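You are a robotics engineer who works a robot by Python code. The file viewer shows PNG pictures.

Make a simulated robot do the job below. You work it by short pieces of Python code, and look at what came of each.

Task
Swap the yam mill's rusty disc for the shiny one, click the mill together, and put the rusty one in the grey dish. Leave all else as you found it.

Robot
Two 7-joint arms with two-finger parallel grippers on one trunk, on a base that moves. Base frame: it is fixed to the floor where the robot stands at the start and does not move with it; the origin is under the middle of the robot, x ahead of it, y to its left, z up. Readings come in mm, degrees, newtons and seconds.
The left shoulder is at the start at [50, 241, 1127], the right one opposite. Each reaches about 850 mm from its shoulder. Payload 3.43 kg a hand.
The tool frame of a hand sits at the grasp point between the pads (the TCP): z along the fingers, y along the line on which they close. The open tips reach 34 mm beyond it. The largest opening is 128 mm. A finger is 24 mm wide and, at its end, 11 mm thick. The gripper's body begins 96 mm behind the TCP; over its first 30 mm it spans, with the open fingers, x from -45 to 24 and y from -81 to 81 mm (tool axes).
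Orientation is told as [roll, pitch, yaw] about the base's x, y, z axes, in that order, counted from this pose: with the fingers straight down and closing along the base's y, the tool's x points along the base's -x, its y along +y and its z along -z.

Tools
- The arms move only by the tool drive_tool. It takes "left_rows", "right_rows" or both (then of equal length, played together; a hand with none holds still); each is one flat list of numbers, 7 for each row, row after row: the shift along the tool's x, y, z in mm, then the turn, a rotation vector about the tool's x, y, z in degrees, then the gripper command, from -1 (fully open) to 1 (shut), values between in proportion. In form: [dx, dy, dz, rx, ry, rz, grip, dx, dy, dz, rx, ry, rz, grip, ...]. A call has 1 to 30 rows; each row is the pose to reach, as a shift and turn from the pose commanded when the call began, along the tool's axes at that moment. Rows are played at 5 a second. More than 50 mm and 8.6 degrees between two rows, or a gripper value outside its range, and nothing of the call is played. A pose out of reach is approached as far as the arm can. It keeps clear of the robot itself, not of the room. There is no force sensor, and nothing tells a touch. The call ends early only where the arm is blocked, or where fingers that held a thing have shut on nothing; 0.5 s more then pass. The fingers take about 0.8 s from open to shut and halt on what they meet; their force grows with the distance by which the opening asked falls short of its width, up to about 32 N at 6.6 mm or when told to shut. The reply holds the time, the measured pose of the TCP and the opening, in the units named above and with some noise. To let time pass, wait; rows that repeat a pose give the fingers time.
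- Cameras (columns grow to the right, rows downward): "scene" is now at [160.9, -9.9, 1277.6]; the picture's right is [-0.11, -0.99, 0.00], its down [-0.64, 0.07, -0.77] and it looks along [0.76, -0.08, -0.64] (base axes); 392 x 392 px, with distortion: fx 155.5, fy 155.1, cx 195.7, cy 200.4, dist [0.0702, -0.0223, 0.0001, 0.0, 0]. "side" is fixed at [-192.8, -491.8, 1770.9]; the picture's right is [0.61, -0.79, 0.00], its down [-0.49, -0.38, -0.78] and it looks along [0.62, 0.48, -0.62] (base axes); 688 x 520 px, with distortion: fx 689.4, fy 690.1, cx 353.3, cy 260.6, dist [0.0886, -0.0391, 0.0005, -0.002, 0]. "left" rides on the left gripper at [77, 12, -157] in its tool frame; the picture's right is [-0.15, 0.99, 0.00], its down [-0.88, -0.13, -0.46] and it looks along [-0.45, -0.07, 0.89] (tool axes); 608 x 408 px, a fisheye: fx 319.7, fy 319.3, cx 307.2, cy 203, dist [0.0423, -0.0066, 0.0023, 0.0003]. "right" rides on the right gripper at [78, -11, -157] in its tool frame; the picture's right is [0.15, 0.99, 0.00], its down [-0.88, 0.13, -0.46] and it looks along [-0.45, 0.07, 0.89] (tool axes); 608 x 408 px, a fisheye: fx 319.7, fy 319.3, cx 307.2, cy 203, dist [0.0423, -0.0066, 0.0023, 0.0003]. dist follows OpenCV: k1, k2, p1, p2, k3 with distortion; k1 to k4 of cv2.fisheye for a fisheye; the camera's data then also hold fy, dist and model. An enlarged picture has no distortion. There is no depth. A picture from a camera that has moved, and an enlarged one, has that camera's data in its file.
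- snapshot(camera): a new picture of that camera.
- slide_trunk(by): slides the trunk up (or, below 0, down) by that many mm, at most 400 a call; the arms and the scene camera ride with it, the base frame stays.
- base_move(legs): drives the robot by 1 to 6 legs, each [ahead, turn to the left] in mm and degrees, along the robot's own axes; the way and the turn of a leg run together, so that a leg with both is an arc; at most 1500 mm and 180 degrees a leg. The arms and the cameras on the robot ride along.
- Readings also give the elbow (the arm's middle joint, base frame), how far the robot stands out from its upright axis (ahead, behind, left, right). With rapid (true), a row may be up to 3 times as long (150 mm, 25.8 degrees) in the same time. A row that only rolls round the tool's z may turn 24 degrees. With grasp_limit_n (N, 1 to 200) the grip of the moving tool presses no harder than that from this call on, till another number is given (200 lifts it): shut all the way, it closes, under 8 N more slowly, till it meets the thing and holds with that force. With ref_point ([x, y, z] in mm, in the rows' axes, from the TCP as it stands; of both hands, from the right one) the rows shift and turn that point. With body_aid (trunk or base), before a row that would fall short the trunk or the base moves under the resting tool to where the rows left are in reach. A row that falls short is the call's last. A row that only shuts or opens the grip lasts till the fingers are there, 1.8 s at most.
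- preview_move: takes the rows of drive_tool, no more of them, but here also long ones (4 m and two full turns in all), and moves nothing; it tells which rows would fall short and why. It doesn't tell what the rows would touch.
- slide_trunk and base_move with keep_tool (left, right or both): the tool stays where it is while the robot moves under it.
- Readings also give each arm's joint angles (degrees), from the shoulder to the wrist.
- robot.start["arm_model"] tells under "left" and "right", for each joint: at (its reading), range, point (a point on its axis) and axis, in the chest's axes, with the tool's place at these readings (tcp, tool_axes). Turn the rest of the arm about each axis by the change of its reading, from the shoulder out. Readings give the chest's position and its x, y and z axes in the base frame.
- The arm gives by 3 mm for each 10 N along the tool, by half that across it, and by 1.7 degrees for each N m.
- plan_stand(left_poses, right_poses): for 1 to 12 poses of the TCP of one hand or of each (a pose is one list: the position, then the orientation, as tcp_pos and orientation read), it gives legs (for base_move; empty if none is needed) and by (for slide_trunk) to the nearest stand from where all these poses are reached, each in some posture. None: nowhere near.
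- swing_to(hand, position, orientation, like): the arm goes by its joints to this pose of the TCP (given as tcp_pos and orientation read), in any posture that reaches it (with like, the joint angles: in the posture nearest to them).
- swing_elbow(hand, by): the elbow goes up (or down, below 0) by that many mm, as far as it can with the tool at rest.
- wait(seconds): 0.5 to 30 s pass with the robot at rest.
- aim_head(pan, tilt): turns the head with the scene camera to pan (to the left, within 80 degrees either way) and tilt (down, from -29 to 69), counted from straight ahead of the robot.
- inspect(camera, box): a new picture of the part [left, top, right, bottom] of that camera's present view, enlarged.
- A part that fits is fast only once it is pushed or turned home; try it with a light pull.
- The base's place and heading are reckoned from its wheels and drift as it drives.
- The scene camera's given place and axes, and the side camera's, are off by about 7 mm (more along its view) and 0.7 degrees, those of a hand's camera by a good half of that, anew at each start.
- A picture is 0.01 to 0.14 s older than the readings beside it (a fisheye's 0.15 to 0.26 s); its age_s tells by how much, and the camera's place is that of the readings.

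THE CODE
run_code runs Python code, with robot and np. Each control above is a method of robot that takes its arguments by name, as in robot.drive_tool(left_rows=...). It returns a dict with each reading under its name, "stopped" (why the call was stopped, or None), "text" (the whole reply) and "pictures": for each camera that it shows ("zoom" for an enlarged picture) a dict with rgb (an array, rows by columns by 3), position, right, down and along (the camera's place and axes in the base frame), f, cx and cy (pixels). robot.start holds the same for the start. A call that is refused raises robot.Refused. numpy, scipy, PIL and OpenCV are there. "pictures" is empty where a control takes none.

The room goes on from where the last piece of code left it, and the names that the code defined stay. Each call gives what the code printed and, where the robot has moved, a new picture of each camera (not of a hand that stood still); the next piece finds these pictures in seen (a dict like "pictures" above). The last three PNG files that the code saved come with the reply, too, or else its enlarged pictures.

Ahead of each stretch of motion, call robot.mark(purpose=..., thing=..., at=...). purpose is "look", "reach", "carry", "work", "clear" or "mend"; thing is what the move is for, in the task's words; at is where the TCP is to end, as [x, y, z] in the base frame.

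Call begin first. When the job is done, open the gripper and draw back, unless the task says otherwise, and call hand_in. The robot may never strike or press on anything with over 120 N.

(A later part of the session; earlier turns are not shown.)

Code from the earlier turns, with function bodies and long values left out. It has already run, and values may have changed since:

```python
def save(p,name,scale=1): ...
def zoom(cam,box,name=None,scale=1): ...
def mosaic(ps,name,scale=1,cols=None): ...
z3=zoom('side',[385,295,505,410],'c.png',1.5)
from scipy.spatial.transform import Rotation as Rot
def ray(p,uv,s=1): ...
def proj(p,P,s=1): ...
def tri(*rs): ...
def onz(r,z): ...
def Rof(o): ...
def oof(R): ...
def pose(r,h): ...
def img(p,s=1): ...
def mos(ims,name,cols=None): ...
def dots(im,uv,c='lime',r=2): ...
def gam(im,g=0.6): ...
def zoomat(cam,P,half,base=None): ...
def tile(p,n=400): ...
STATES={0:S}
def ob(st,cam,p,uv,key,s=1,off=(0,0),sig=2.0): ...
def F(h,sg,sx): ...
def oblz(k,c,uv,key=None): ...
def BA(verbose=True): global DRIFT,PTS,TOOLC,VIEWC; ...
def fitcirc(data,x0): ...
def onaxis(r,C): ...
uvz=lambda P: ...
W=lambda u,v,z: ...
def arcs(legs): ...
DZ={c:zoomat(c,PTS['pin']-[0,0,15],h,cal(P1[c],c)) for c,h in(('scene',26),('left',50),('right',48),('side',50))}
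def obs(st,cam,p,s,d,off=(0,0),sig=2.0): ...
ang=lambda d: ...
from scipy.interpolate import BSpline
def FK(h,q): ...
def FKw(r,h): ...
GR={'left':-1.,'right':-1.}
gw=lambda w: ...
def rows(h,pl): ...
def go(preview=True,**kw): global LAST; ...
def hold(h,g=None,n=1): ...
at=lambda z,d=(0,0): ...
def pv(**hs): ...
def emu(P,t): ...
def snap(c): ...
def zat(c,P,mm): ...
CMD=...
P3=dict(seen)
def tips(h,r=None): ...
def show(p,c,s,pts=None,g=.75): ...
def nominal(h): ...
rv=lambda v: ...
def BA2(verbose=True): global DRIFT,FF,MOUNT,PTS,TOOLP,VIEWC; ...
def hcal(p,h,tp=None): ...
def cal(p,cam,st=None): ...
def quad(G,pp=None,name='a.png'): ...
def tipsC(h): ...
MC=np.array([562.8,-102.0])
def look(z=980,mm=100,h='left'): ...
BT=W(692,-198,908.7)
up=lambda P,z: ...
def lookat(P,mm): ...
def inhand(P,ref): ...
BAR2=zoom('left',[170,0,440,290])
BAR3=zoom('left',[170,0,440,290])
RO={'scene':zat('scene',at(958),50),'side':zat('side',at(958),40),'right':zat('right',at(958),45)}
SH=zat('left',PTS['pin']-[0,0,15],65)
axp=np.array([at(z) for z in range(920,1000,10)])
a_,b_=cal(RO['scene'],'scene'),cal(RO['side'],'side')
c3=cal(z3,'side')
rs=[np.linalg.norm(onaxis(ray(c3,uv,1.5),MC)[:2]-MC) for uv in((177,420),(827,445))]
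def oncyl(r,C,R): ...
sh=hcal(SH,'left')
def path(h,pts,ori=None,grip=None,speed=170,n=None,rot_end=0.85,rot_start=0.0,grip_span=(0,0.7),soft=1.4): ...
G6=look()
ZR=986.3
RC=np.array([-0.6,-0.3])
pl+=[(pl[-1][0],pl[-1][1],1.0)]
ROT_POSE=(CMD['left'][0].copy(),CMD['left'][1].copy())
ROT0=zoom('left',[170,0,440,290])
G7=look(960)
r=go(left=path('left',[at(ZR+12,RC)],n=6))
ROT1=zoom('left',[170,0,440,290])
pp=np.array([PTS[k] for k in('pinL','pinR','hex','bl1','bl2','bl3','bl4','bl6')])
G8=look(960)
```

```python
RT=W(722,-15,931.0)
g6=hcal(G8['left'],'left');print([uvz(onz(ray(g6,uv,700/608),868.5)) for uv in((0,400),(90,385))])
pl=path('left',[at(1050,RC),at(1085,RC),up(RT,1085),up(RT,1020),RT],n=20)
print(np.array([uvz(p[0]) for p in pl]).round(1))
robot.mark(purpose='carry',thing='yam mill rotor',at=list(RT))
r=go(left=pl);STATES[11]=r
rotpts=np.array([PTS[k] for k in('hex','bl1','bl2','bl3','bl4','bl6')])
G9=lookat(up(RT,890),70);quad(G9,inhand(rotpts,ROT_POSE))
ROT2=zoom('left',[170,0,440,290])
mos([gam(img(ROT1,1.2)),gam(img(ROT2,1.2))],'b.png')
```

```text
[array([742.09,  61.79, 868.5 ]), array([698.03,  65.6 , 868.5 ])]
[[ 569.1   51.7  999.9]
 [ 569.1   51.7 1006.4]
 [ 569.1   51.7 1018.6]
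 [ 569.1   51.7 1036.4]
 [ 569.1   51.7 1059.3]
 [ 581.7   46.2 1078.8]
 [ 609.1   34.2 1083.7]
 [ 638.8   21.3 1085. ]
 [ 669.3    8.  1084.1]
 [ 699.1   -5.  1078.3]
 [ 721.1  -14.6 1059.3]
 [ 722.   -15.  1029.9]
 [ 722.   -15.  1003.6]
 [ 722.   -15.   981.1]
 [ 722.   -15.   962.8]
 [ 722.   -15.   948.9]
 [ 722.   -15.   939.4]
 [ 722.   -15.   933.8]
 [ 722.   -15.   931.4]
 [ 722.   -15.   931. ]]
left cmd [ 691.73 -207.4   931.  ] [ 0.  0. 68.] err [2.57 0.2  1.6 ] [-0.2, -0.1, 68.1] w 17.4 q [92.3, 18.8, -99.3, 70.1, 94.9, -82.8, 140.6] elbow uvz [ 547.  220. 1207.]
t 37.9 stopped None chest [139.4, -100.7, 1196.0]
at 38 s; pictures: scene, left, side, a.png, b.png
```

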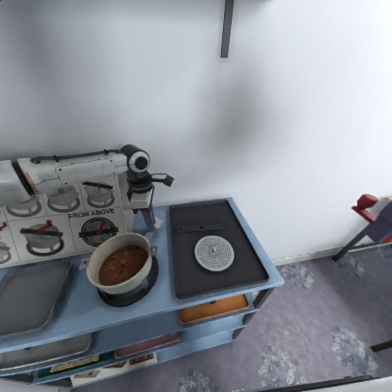

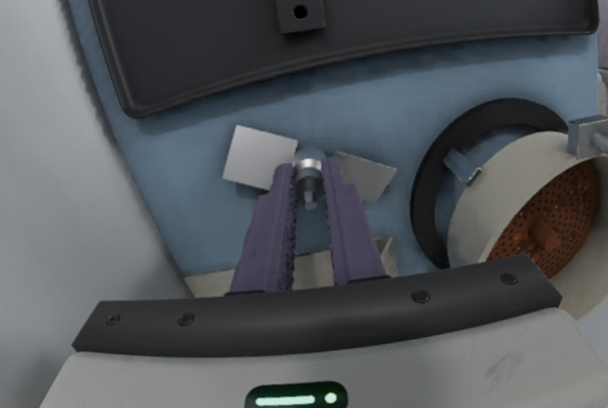

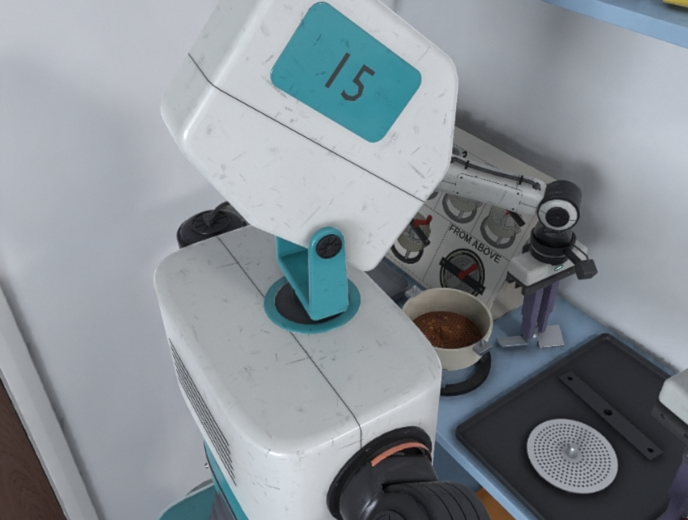

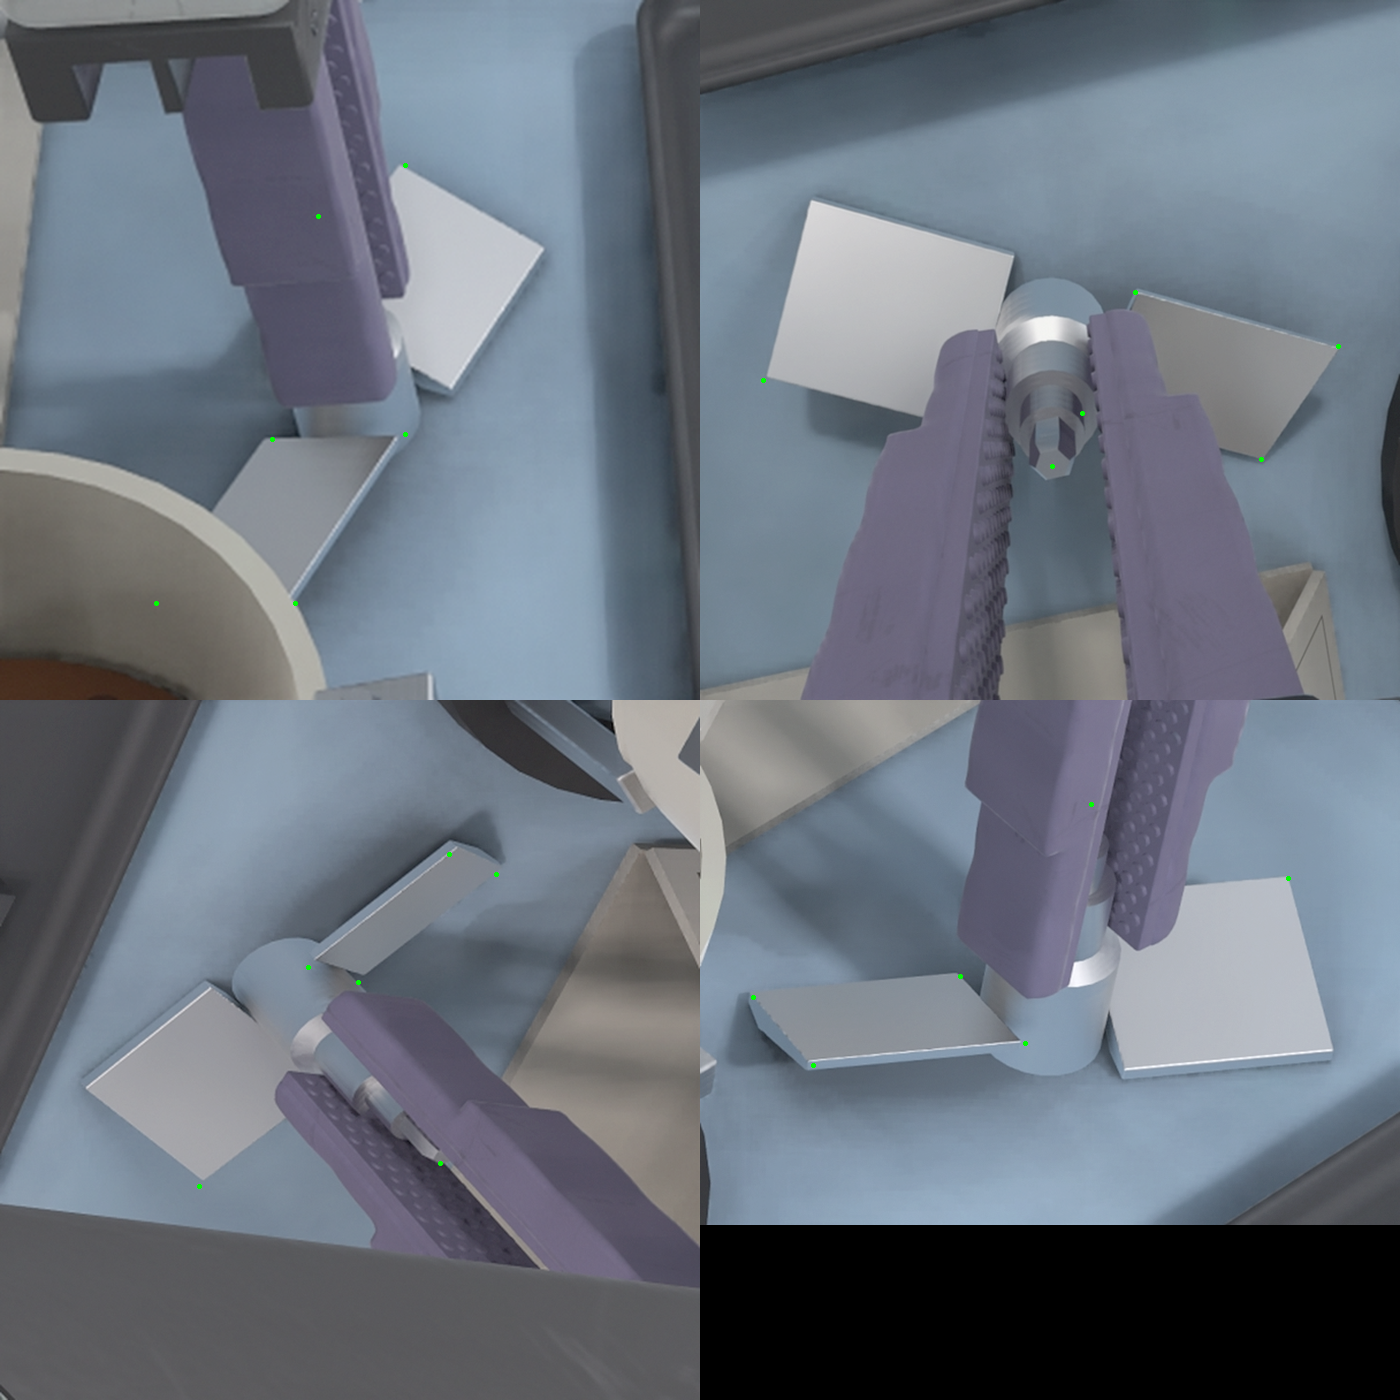

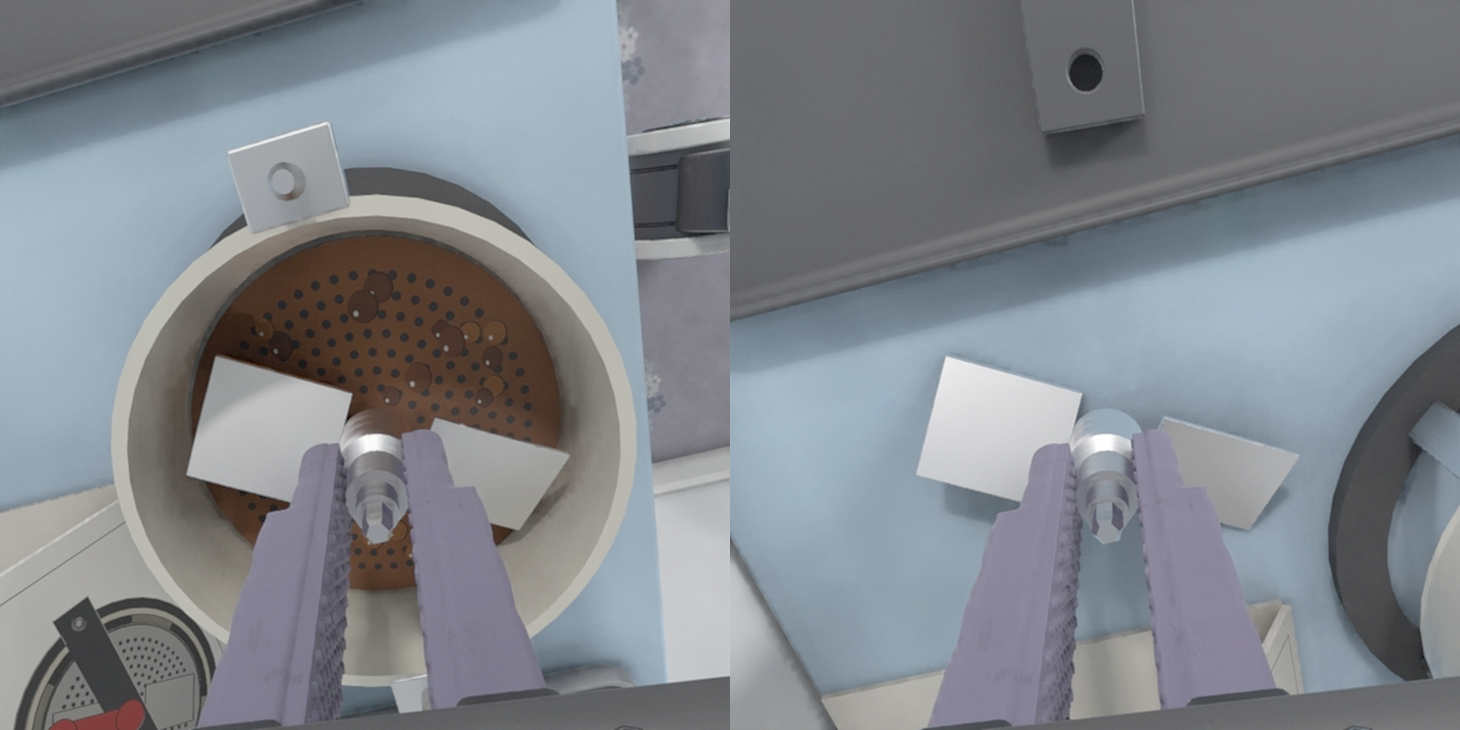

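```python
RT=up(RT,930.0)
R_=CMD['left'][1]
r=go(left=[(RT,R_,1.0),(RT,R_,gw(36))]);STATES[12]=r
RT_POSE=(CMD['left'][0].copy(),CMD['left'][1].copy())
ROT3=zoom('left',[170,0,440,290])
mos([gam(img(ROT2,1.2)),gam(img(ROT3,1.2))],'b.png')
G10={'scene':zat('scene',at(950),100),'left':zat('left',at(935),40),'right':zat('right',at(950),70),'side':zat('side',at(950),75)}
quad(G10,[at(942.3),PTS['pinL'],PTS['pinR']])
RUST_REF={'scene':zat('scene',at(935),25),'side':zat('side',at(935),25)}
l3=hcal(P3['left'],'left',TOOLP[3,'left'][:2])
print('dish',[uvz(onz(ray(l3,uv),884)) for uv in[(304,33),(425,118),(351,223),(231,158)]])
```

```text
left cmd [ 691.73 -207.4   930.  ] [ 0.  0. 68.] err [1.17 0.9  0.6 ] [-0.1, -0.1, 68.1] w 36.4 q [92.1, 18.9, -99.4, 70.5, 94.7, -82.5, 140.8] elbow uvz [ 545.  227. 1206.]
t 38.8 stopped None chest [139.7, -100.9, 1195.8]
dish [array([477.78, 218.1 , 884.  ]), array([479.33, 389.37, 884.  ]), array([644.78, 396.09, 884.  ]), array([647.73, 219.14, 884.  ])]
at 39 s; pictures: scene, left, side, b.png, a.png
```

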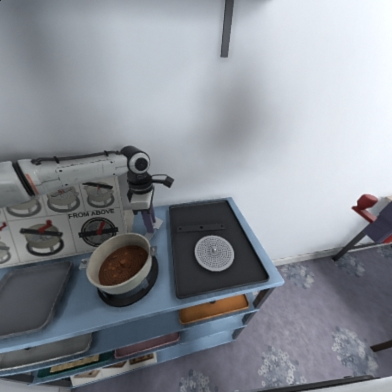

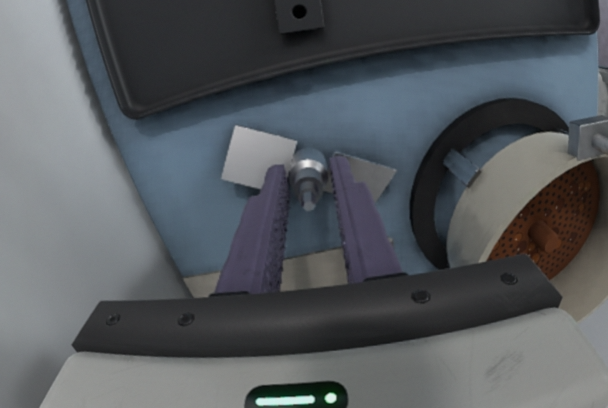

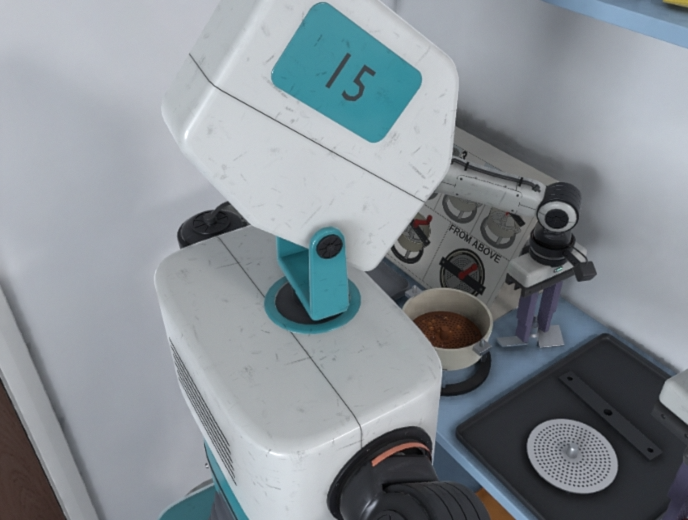

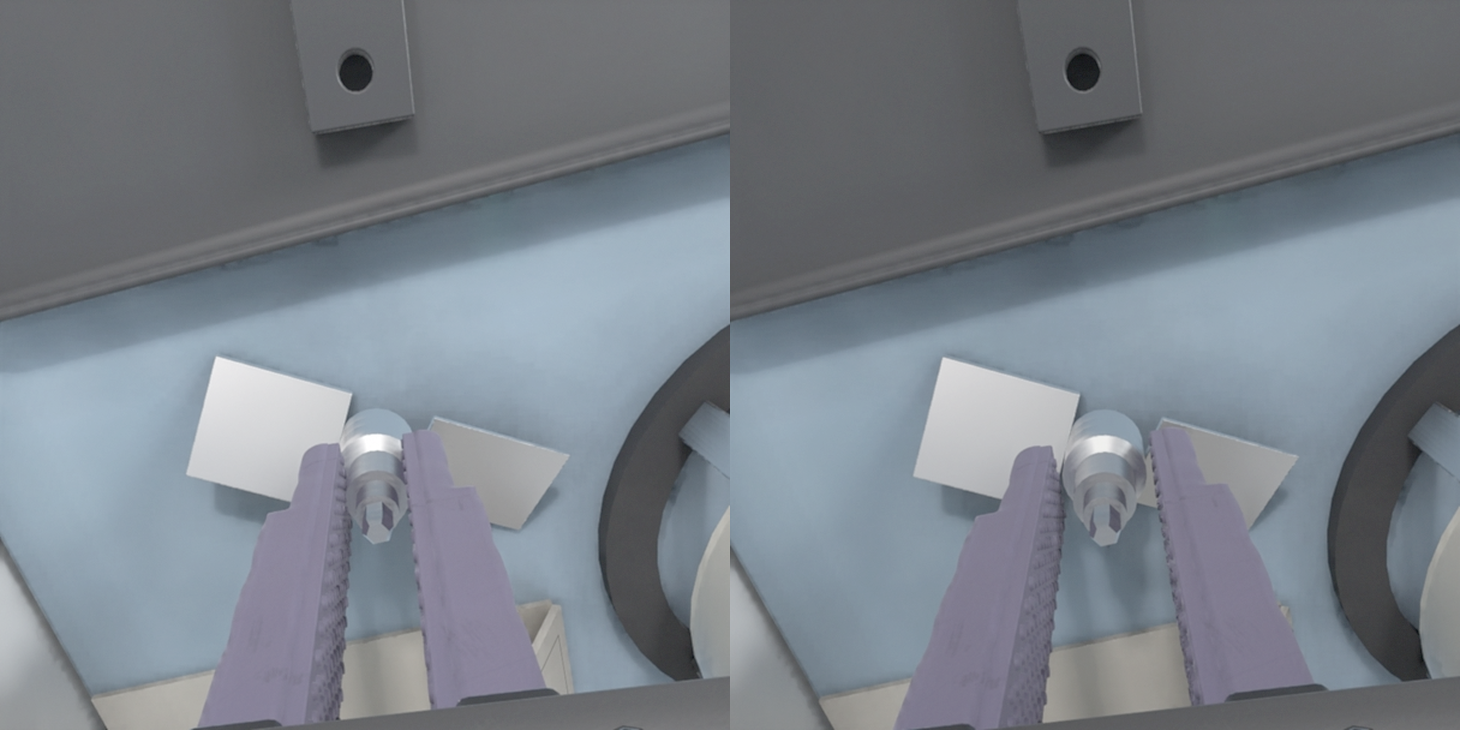

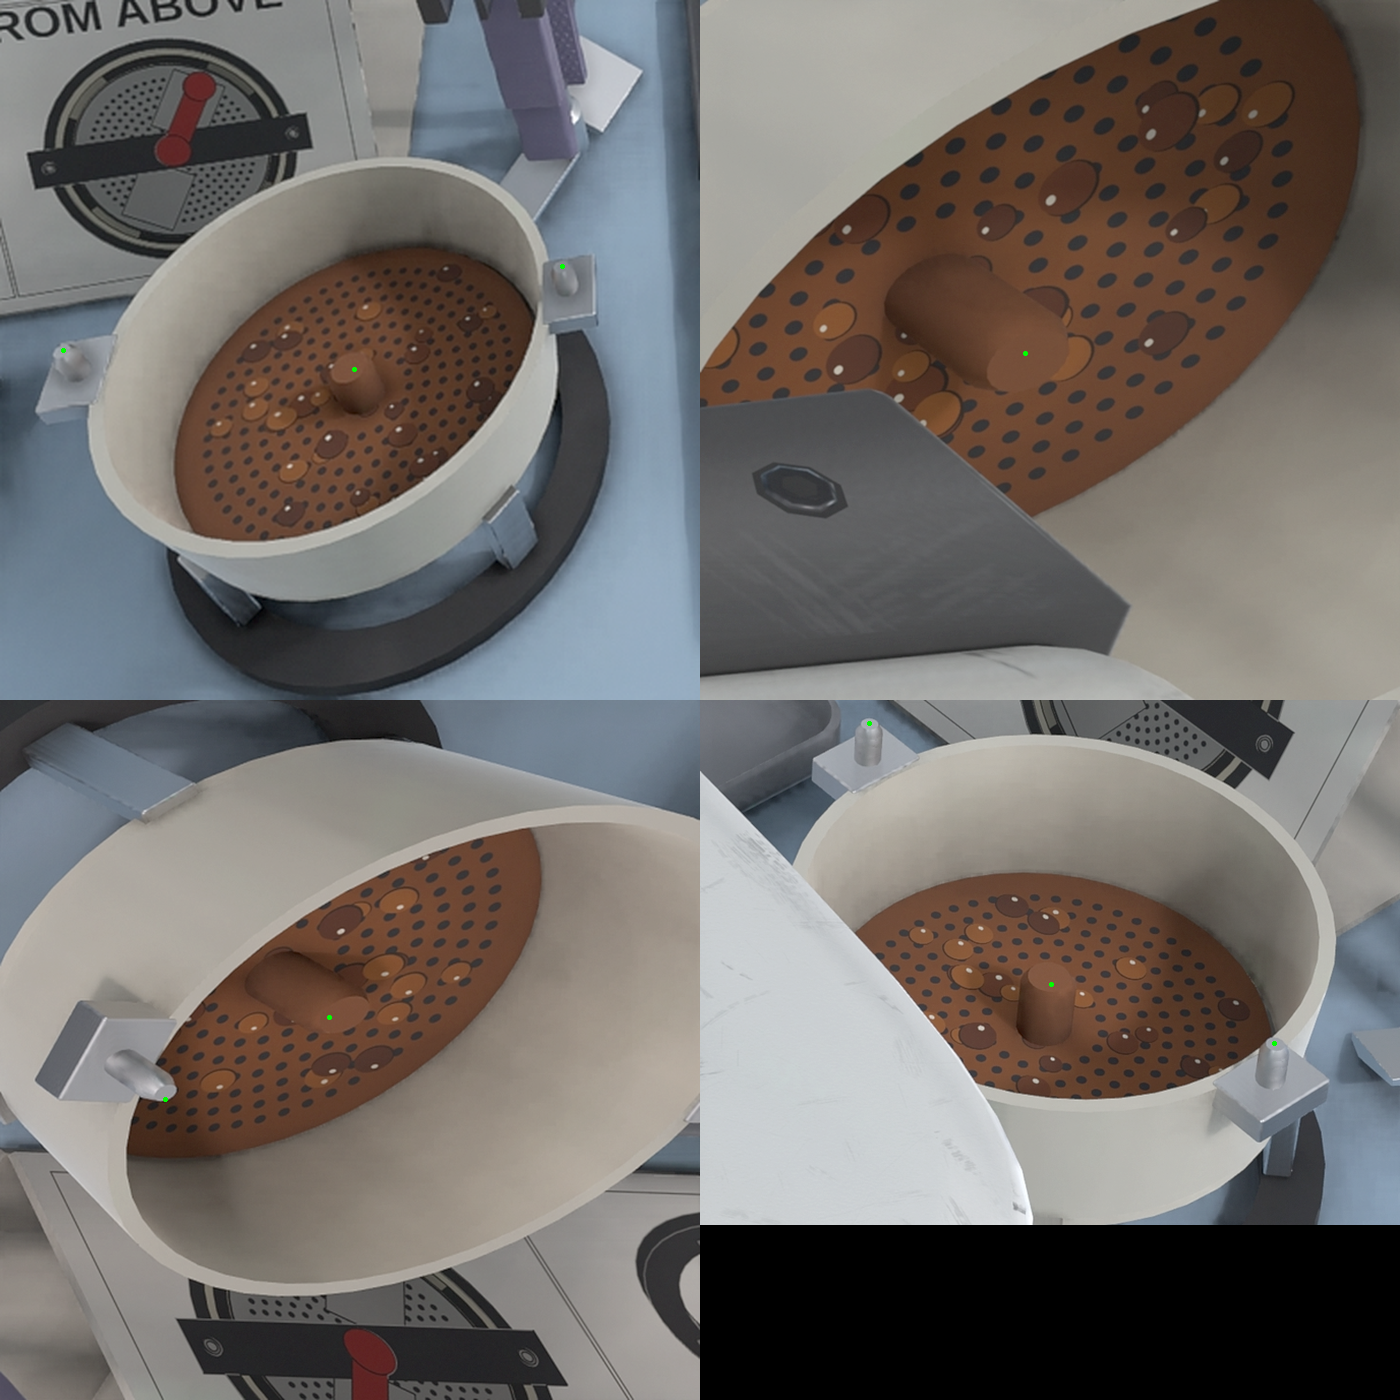

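```python
def r7(G,c,uv): p=G[c];return ray(cal(p,c),(uv[0]%700,uv[1]%700),700/p['rgb'].shape[1])
RP,e=tri(r7(G10,'scene',(347,365)),r7(G10,'left',(1027,355)),r7(G10,'side',(1048,976)));print(RP,e)
robot.mark(purpose='reach',thing='rusty disc',at=list(up(RP,961)))
pl=path('left',[up(RT,985),up(RT,1060),up(RP,1060),up(RP,1020),up(RP,985)],grip=gw(32),n=15,grip_span=(.4,.8))
print(np.array([uvz(p[0]) for p in pl]).round())
r=go(left=pl);STATES[13]=r
G11=look(945,85);quad(G11,np.r_[[RP,PTS['pinL'],PTS['pinR']],tipsC('left')])
```

```text
[ 563.78 -100.69  943.67] [1.3323458764136287, 1.8423642280351946, 0.6809698887944223]
[[ 722.  -15.  933.]
 [ 722.  -15.  944.]
 [ 722.  -15.  964.]
 [ 722.  -15.  992.]
 [ 722.  -15. 1027.]
 [ 698.   -4. 1053.]
 [ 663.   12. 1060.]
 [ 627.   28. 1060.]
 [ 595.   43. 1056.]
 [ 571.   53. 1043.]
 [ 570.   54. 1019.]
 [ 570.   54. 1001.]
 [ 570.   54.  990.]
 [ 570.   54.  986.]
 [ 570.   54.  985.]]
left cmd [ 563.78 -100.69  985.  ] [ 0.  0. 68.] err [-0.48  0.79  0.  ] [-0.1, -0.1, 68.1] w 33.3 q [99.7, 42.7, -96.7, 116.4, 96.3, -86.9, 162.9] elbow uvz [ 494.  343. 1237.]
t 42.1 stopped None chest [141.6, -100.2, 1197.5]
at 42 s; pictures: scene, left, side, a.png
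```

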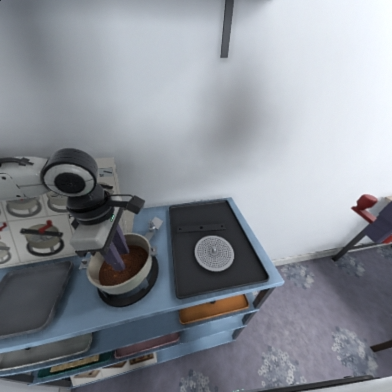

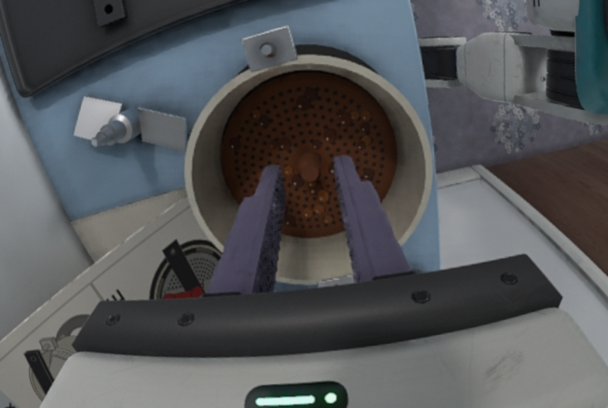

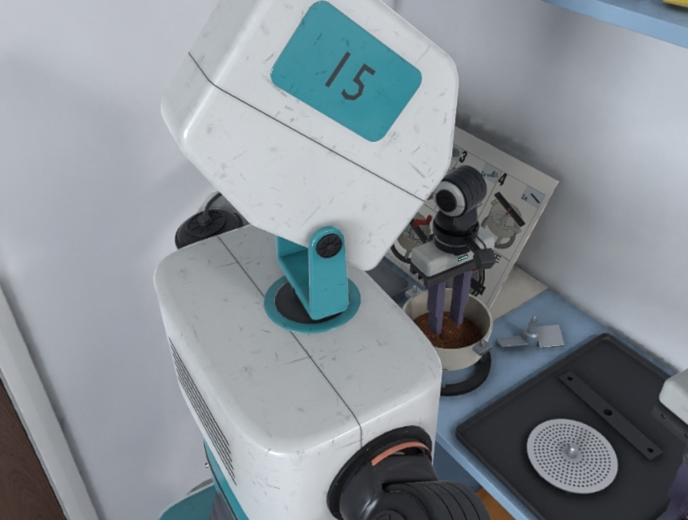

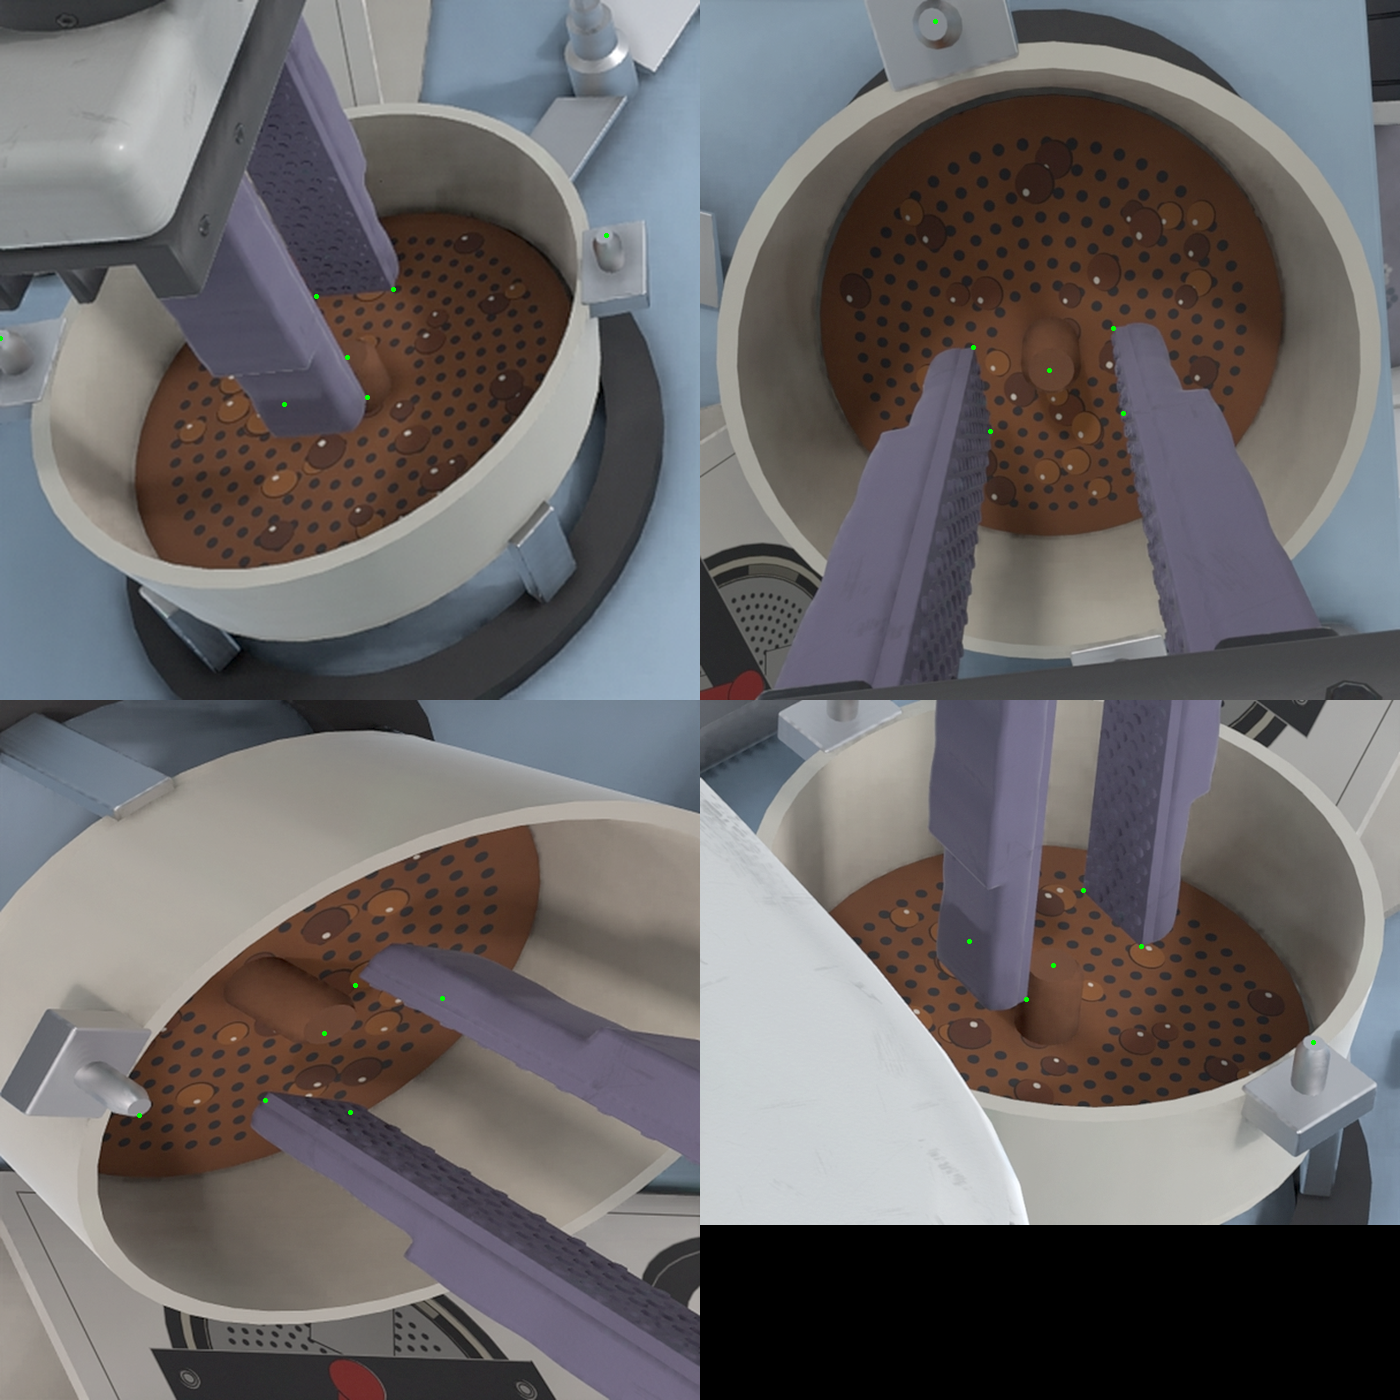

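```python
ZD=959.8
GP=up(RP+np.array([-.3,0,0]),ZD)
pl=path('left',[GP],grip=gw(26),n=4);pl+=[(pl[-1][0],pl[-1][1],1.0)]
r=go(left=pl);STATES[14]=r
DISC_POSE=(CMD['left'][0].copy(),CMD['left'][1].copy())
DIS0=zoom('left',[170,0,440,290])
robot.mark(purpose='carry',thing='rusty disc',at=list(W(565,300,913)))
r=go(left=path('left',[at(985),at(1045)],n=10))
DIS1=zoom('left',[170,0,440,290])
mos([gam(img(DIS0,1.2)),gam(img(DIS1,1.2))],'b.png')
G12=look(965,110);quad(G12,[PTS['pinL'],PTS['pinR']])
DS=zat('scene',W(565,300,880),110)
circ=lambda C,R,n=24:np.array([np.array(C)+R*np.array([np.cos(a),np.sin(a),0]) for a in np.linspace(0,2*np.pi,n,endpoint=False)])
show(DS,'scene',2,circ(W(565,300,874),65)).save('c.png')
```

```text
left cmd [ 563.48 -100.69  959.8 ] [ 0.  0. 68.] err [ 1.32  0.29 -1.6 ] [0.1, -0.1, 68.1] w 15.2 q [96.9, 42.6, -98.3, 116.6, 92.8, -84.7, 163.2] elbow uvz [ 496.  346. 1224.]
t 43.9 stopped None chest [141.6, -100.2, 1197.5]
left cmd [ 562.8 -102.  1045. ] [ 0.  0. 68.] err [ 3.  -0.2  0.3] [0.1, 0.0, 68.1] w 15.2 q [105.7, 41.9, -92.3, 113.8, 104.0, -92.9, 161.8] elbow uvz [ 491.  342. 1262.]
t 46.1 stopped None chest [141.8, -100.2, 1197.1]
at 46 s; pictures: scene, left, side, b.png, a.png, c.png
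```

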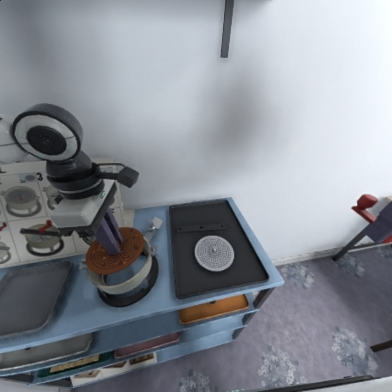

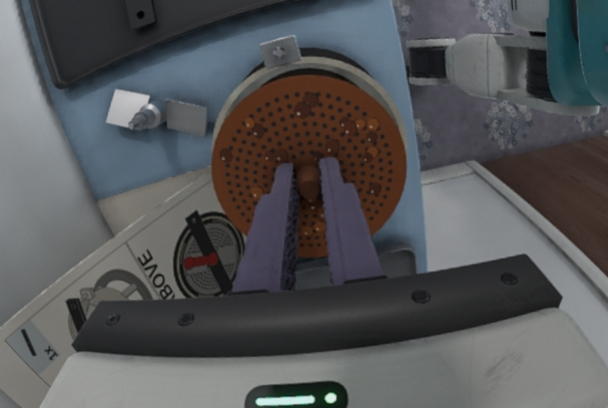

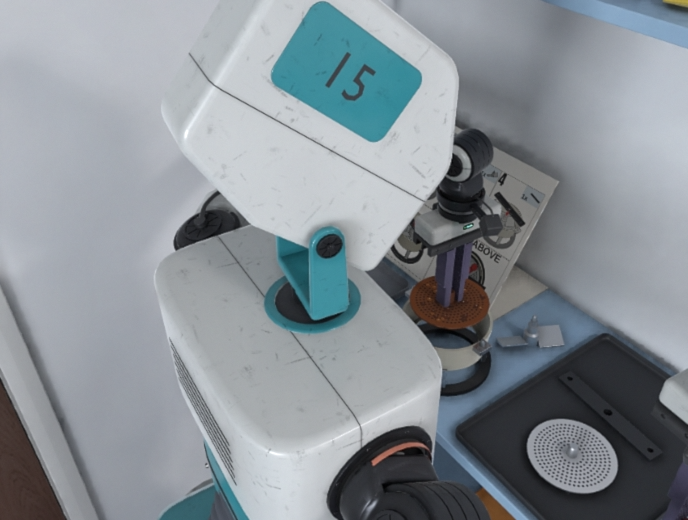

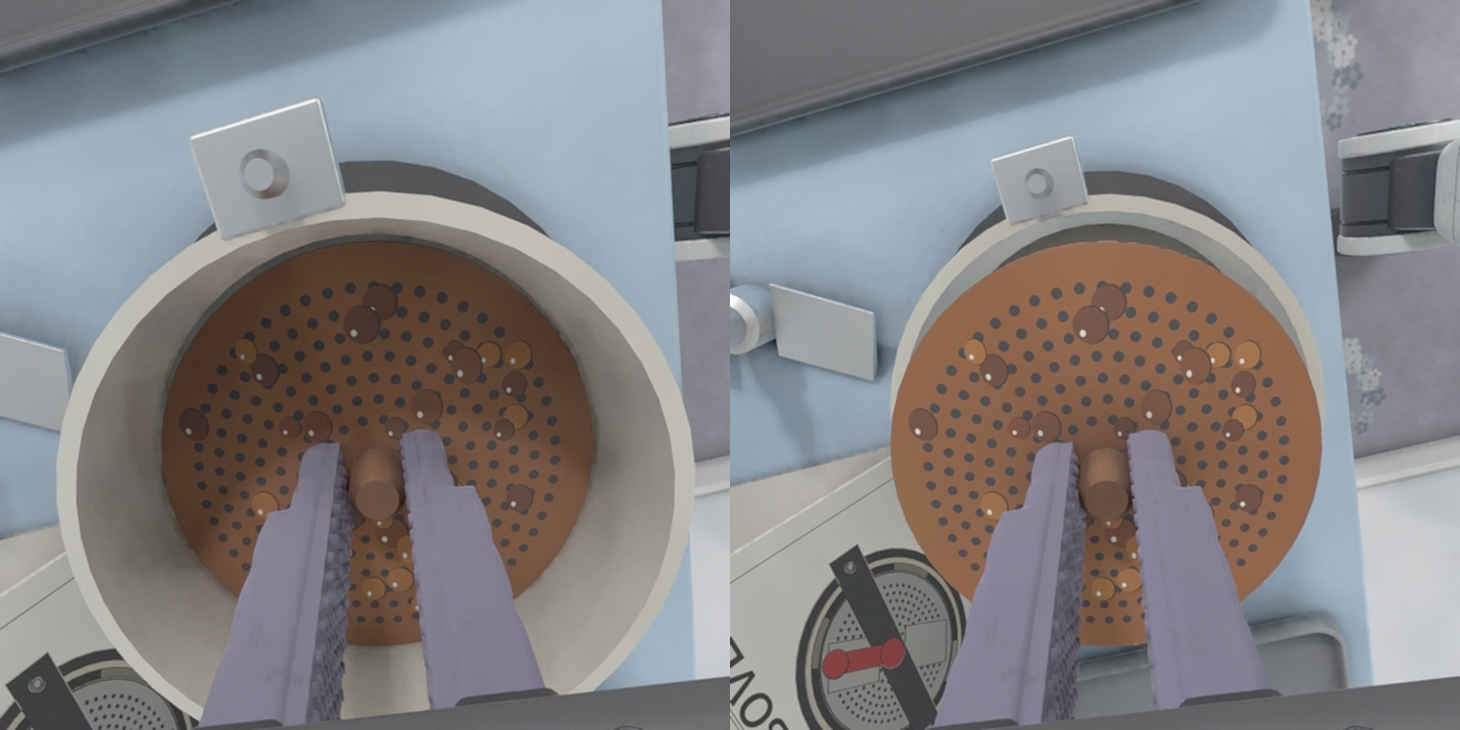

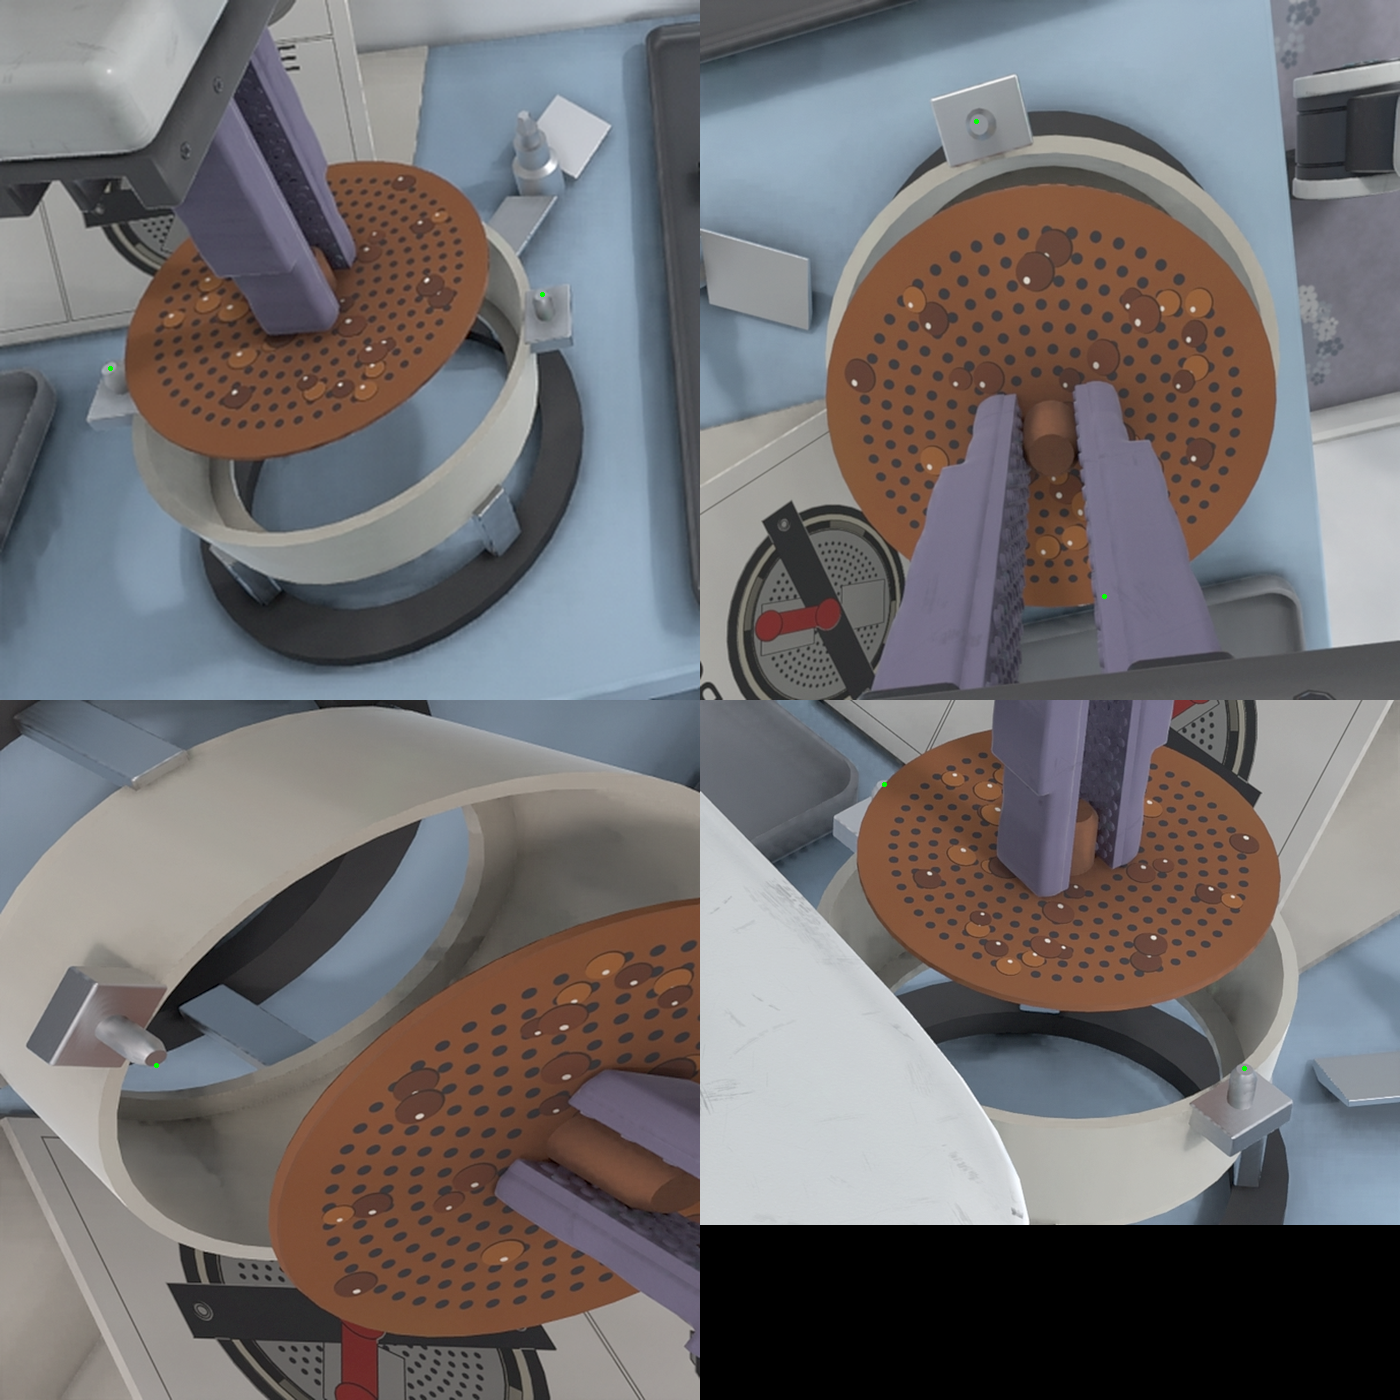

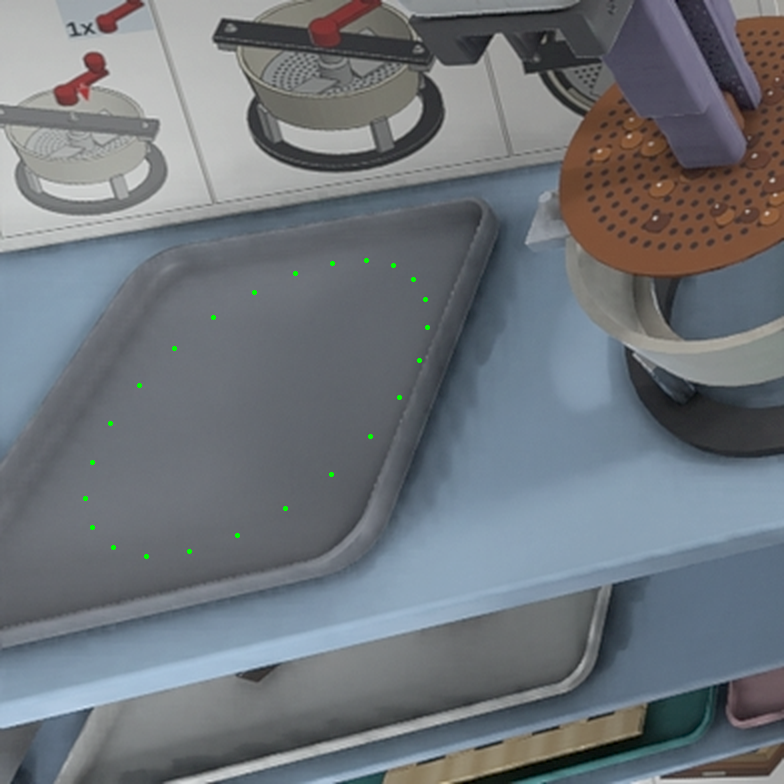

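```python
DT=W(563,303,913.0)
pl=path('left',[up(DT,1050),up(DT,1000),DT],n=15)
print(np.array([uvz(p[0]) for p in pl]).round())
r=go(left=pl);print(r['stands out'])
DIS2=zoom('left',[170,0,440,290])
mos([gam(img(DIS1,1.2)),gam(img(DIS2,1.2))],'b.png')
DS=zat('scene',W(565,300,880),110);show(DS,'scene',2,circ(up(DT,877.5),65)).save('c.png')
```

```text
[[ 570.   55. 1045.]
 [ 569.   67. 1045.]
 [ 569.   89. 1046.]
 [ 568.  120. 1046.]
 [ 567.  157. 1046.]
 [ 566.  199. 1045.]
 [ 565.  242. 1042.]
 [ 563.  284. 1036.]
 [ 563.  303. 1009.]
 [ 563.  303.  976.]
 [ 563.  303.  949.]
 [ 563.  303.  930.]
 [ 563.  303.  919.]
 [ 563.  303.  914.]
 [ 563.  303.  913.]]
left cmd [623.5  141.52 913.  ] [ 0.  0. 68.] err [2.   0.08 0.  ] [0.1, 0.1, 68.1] w 15.2 q [90.7, 83.9, -100.0, 116.4, 85.9, -81.6, 122.5] elbow uvz [ 321.  477. 1193.]
t 49.3 stopped None chest [141.8, -100.2, 1197.2]
[428.0, 280.0, 609.0, 603.0]
at 49 s; pictures: scene, left, side, b.png, c.png
```

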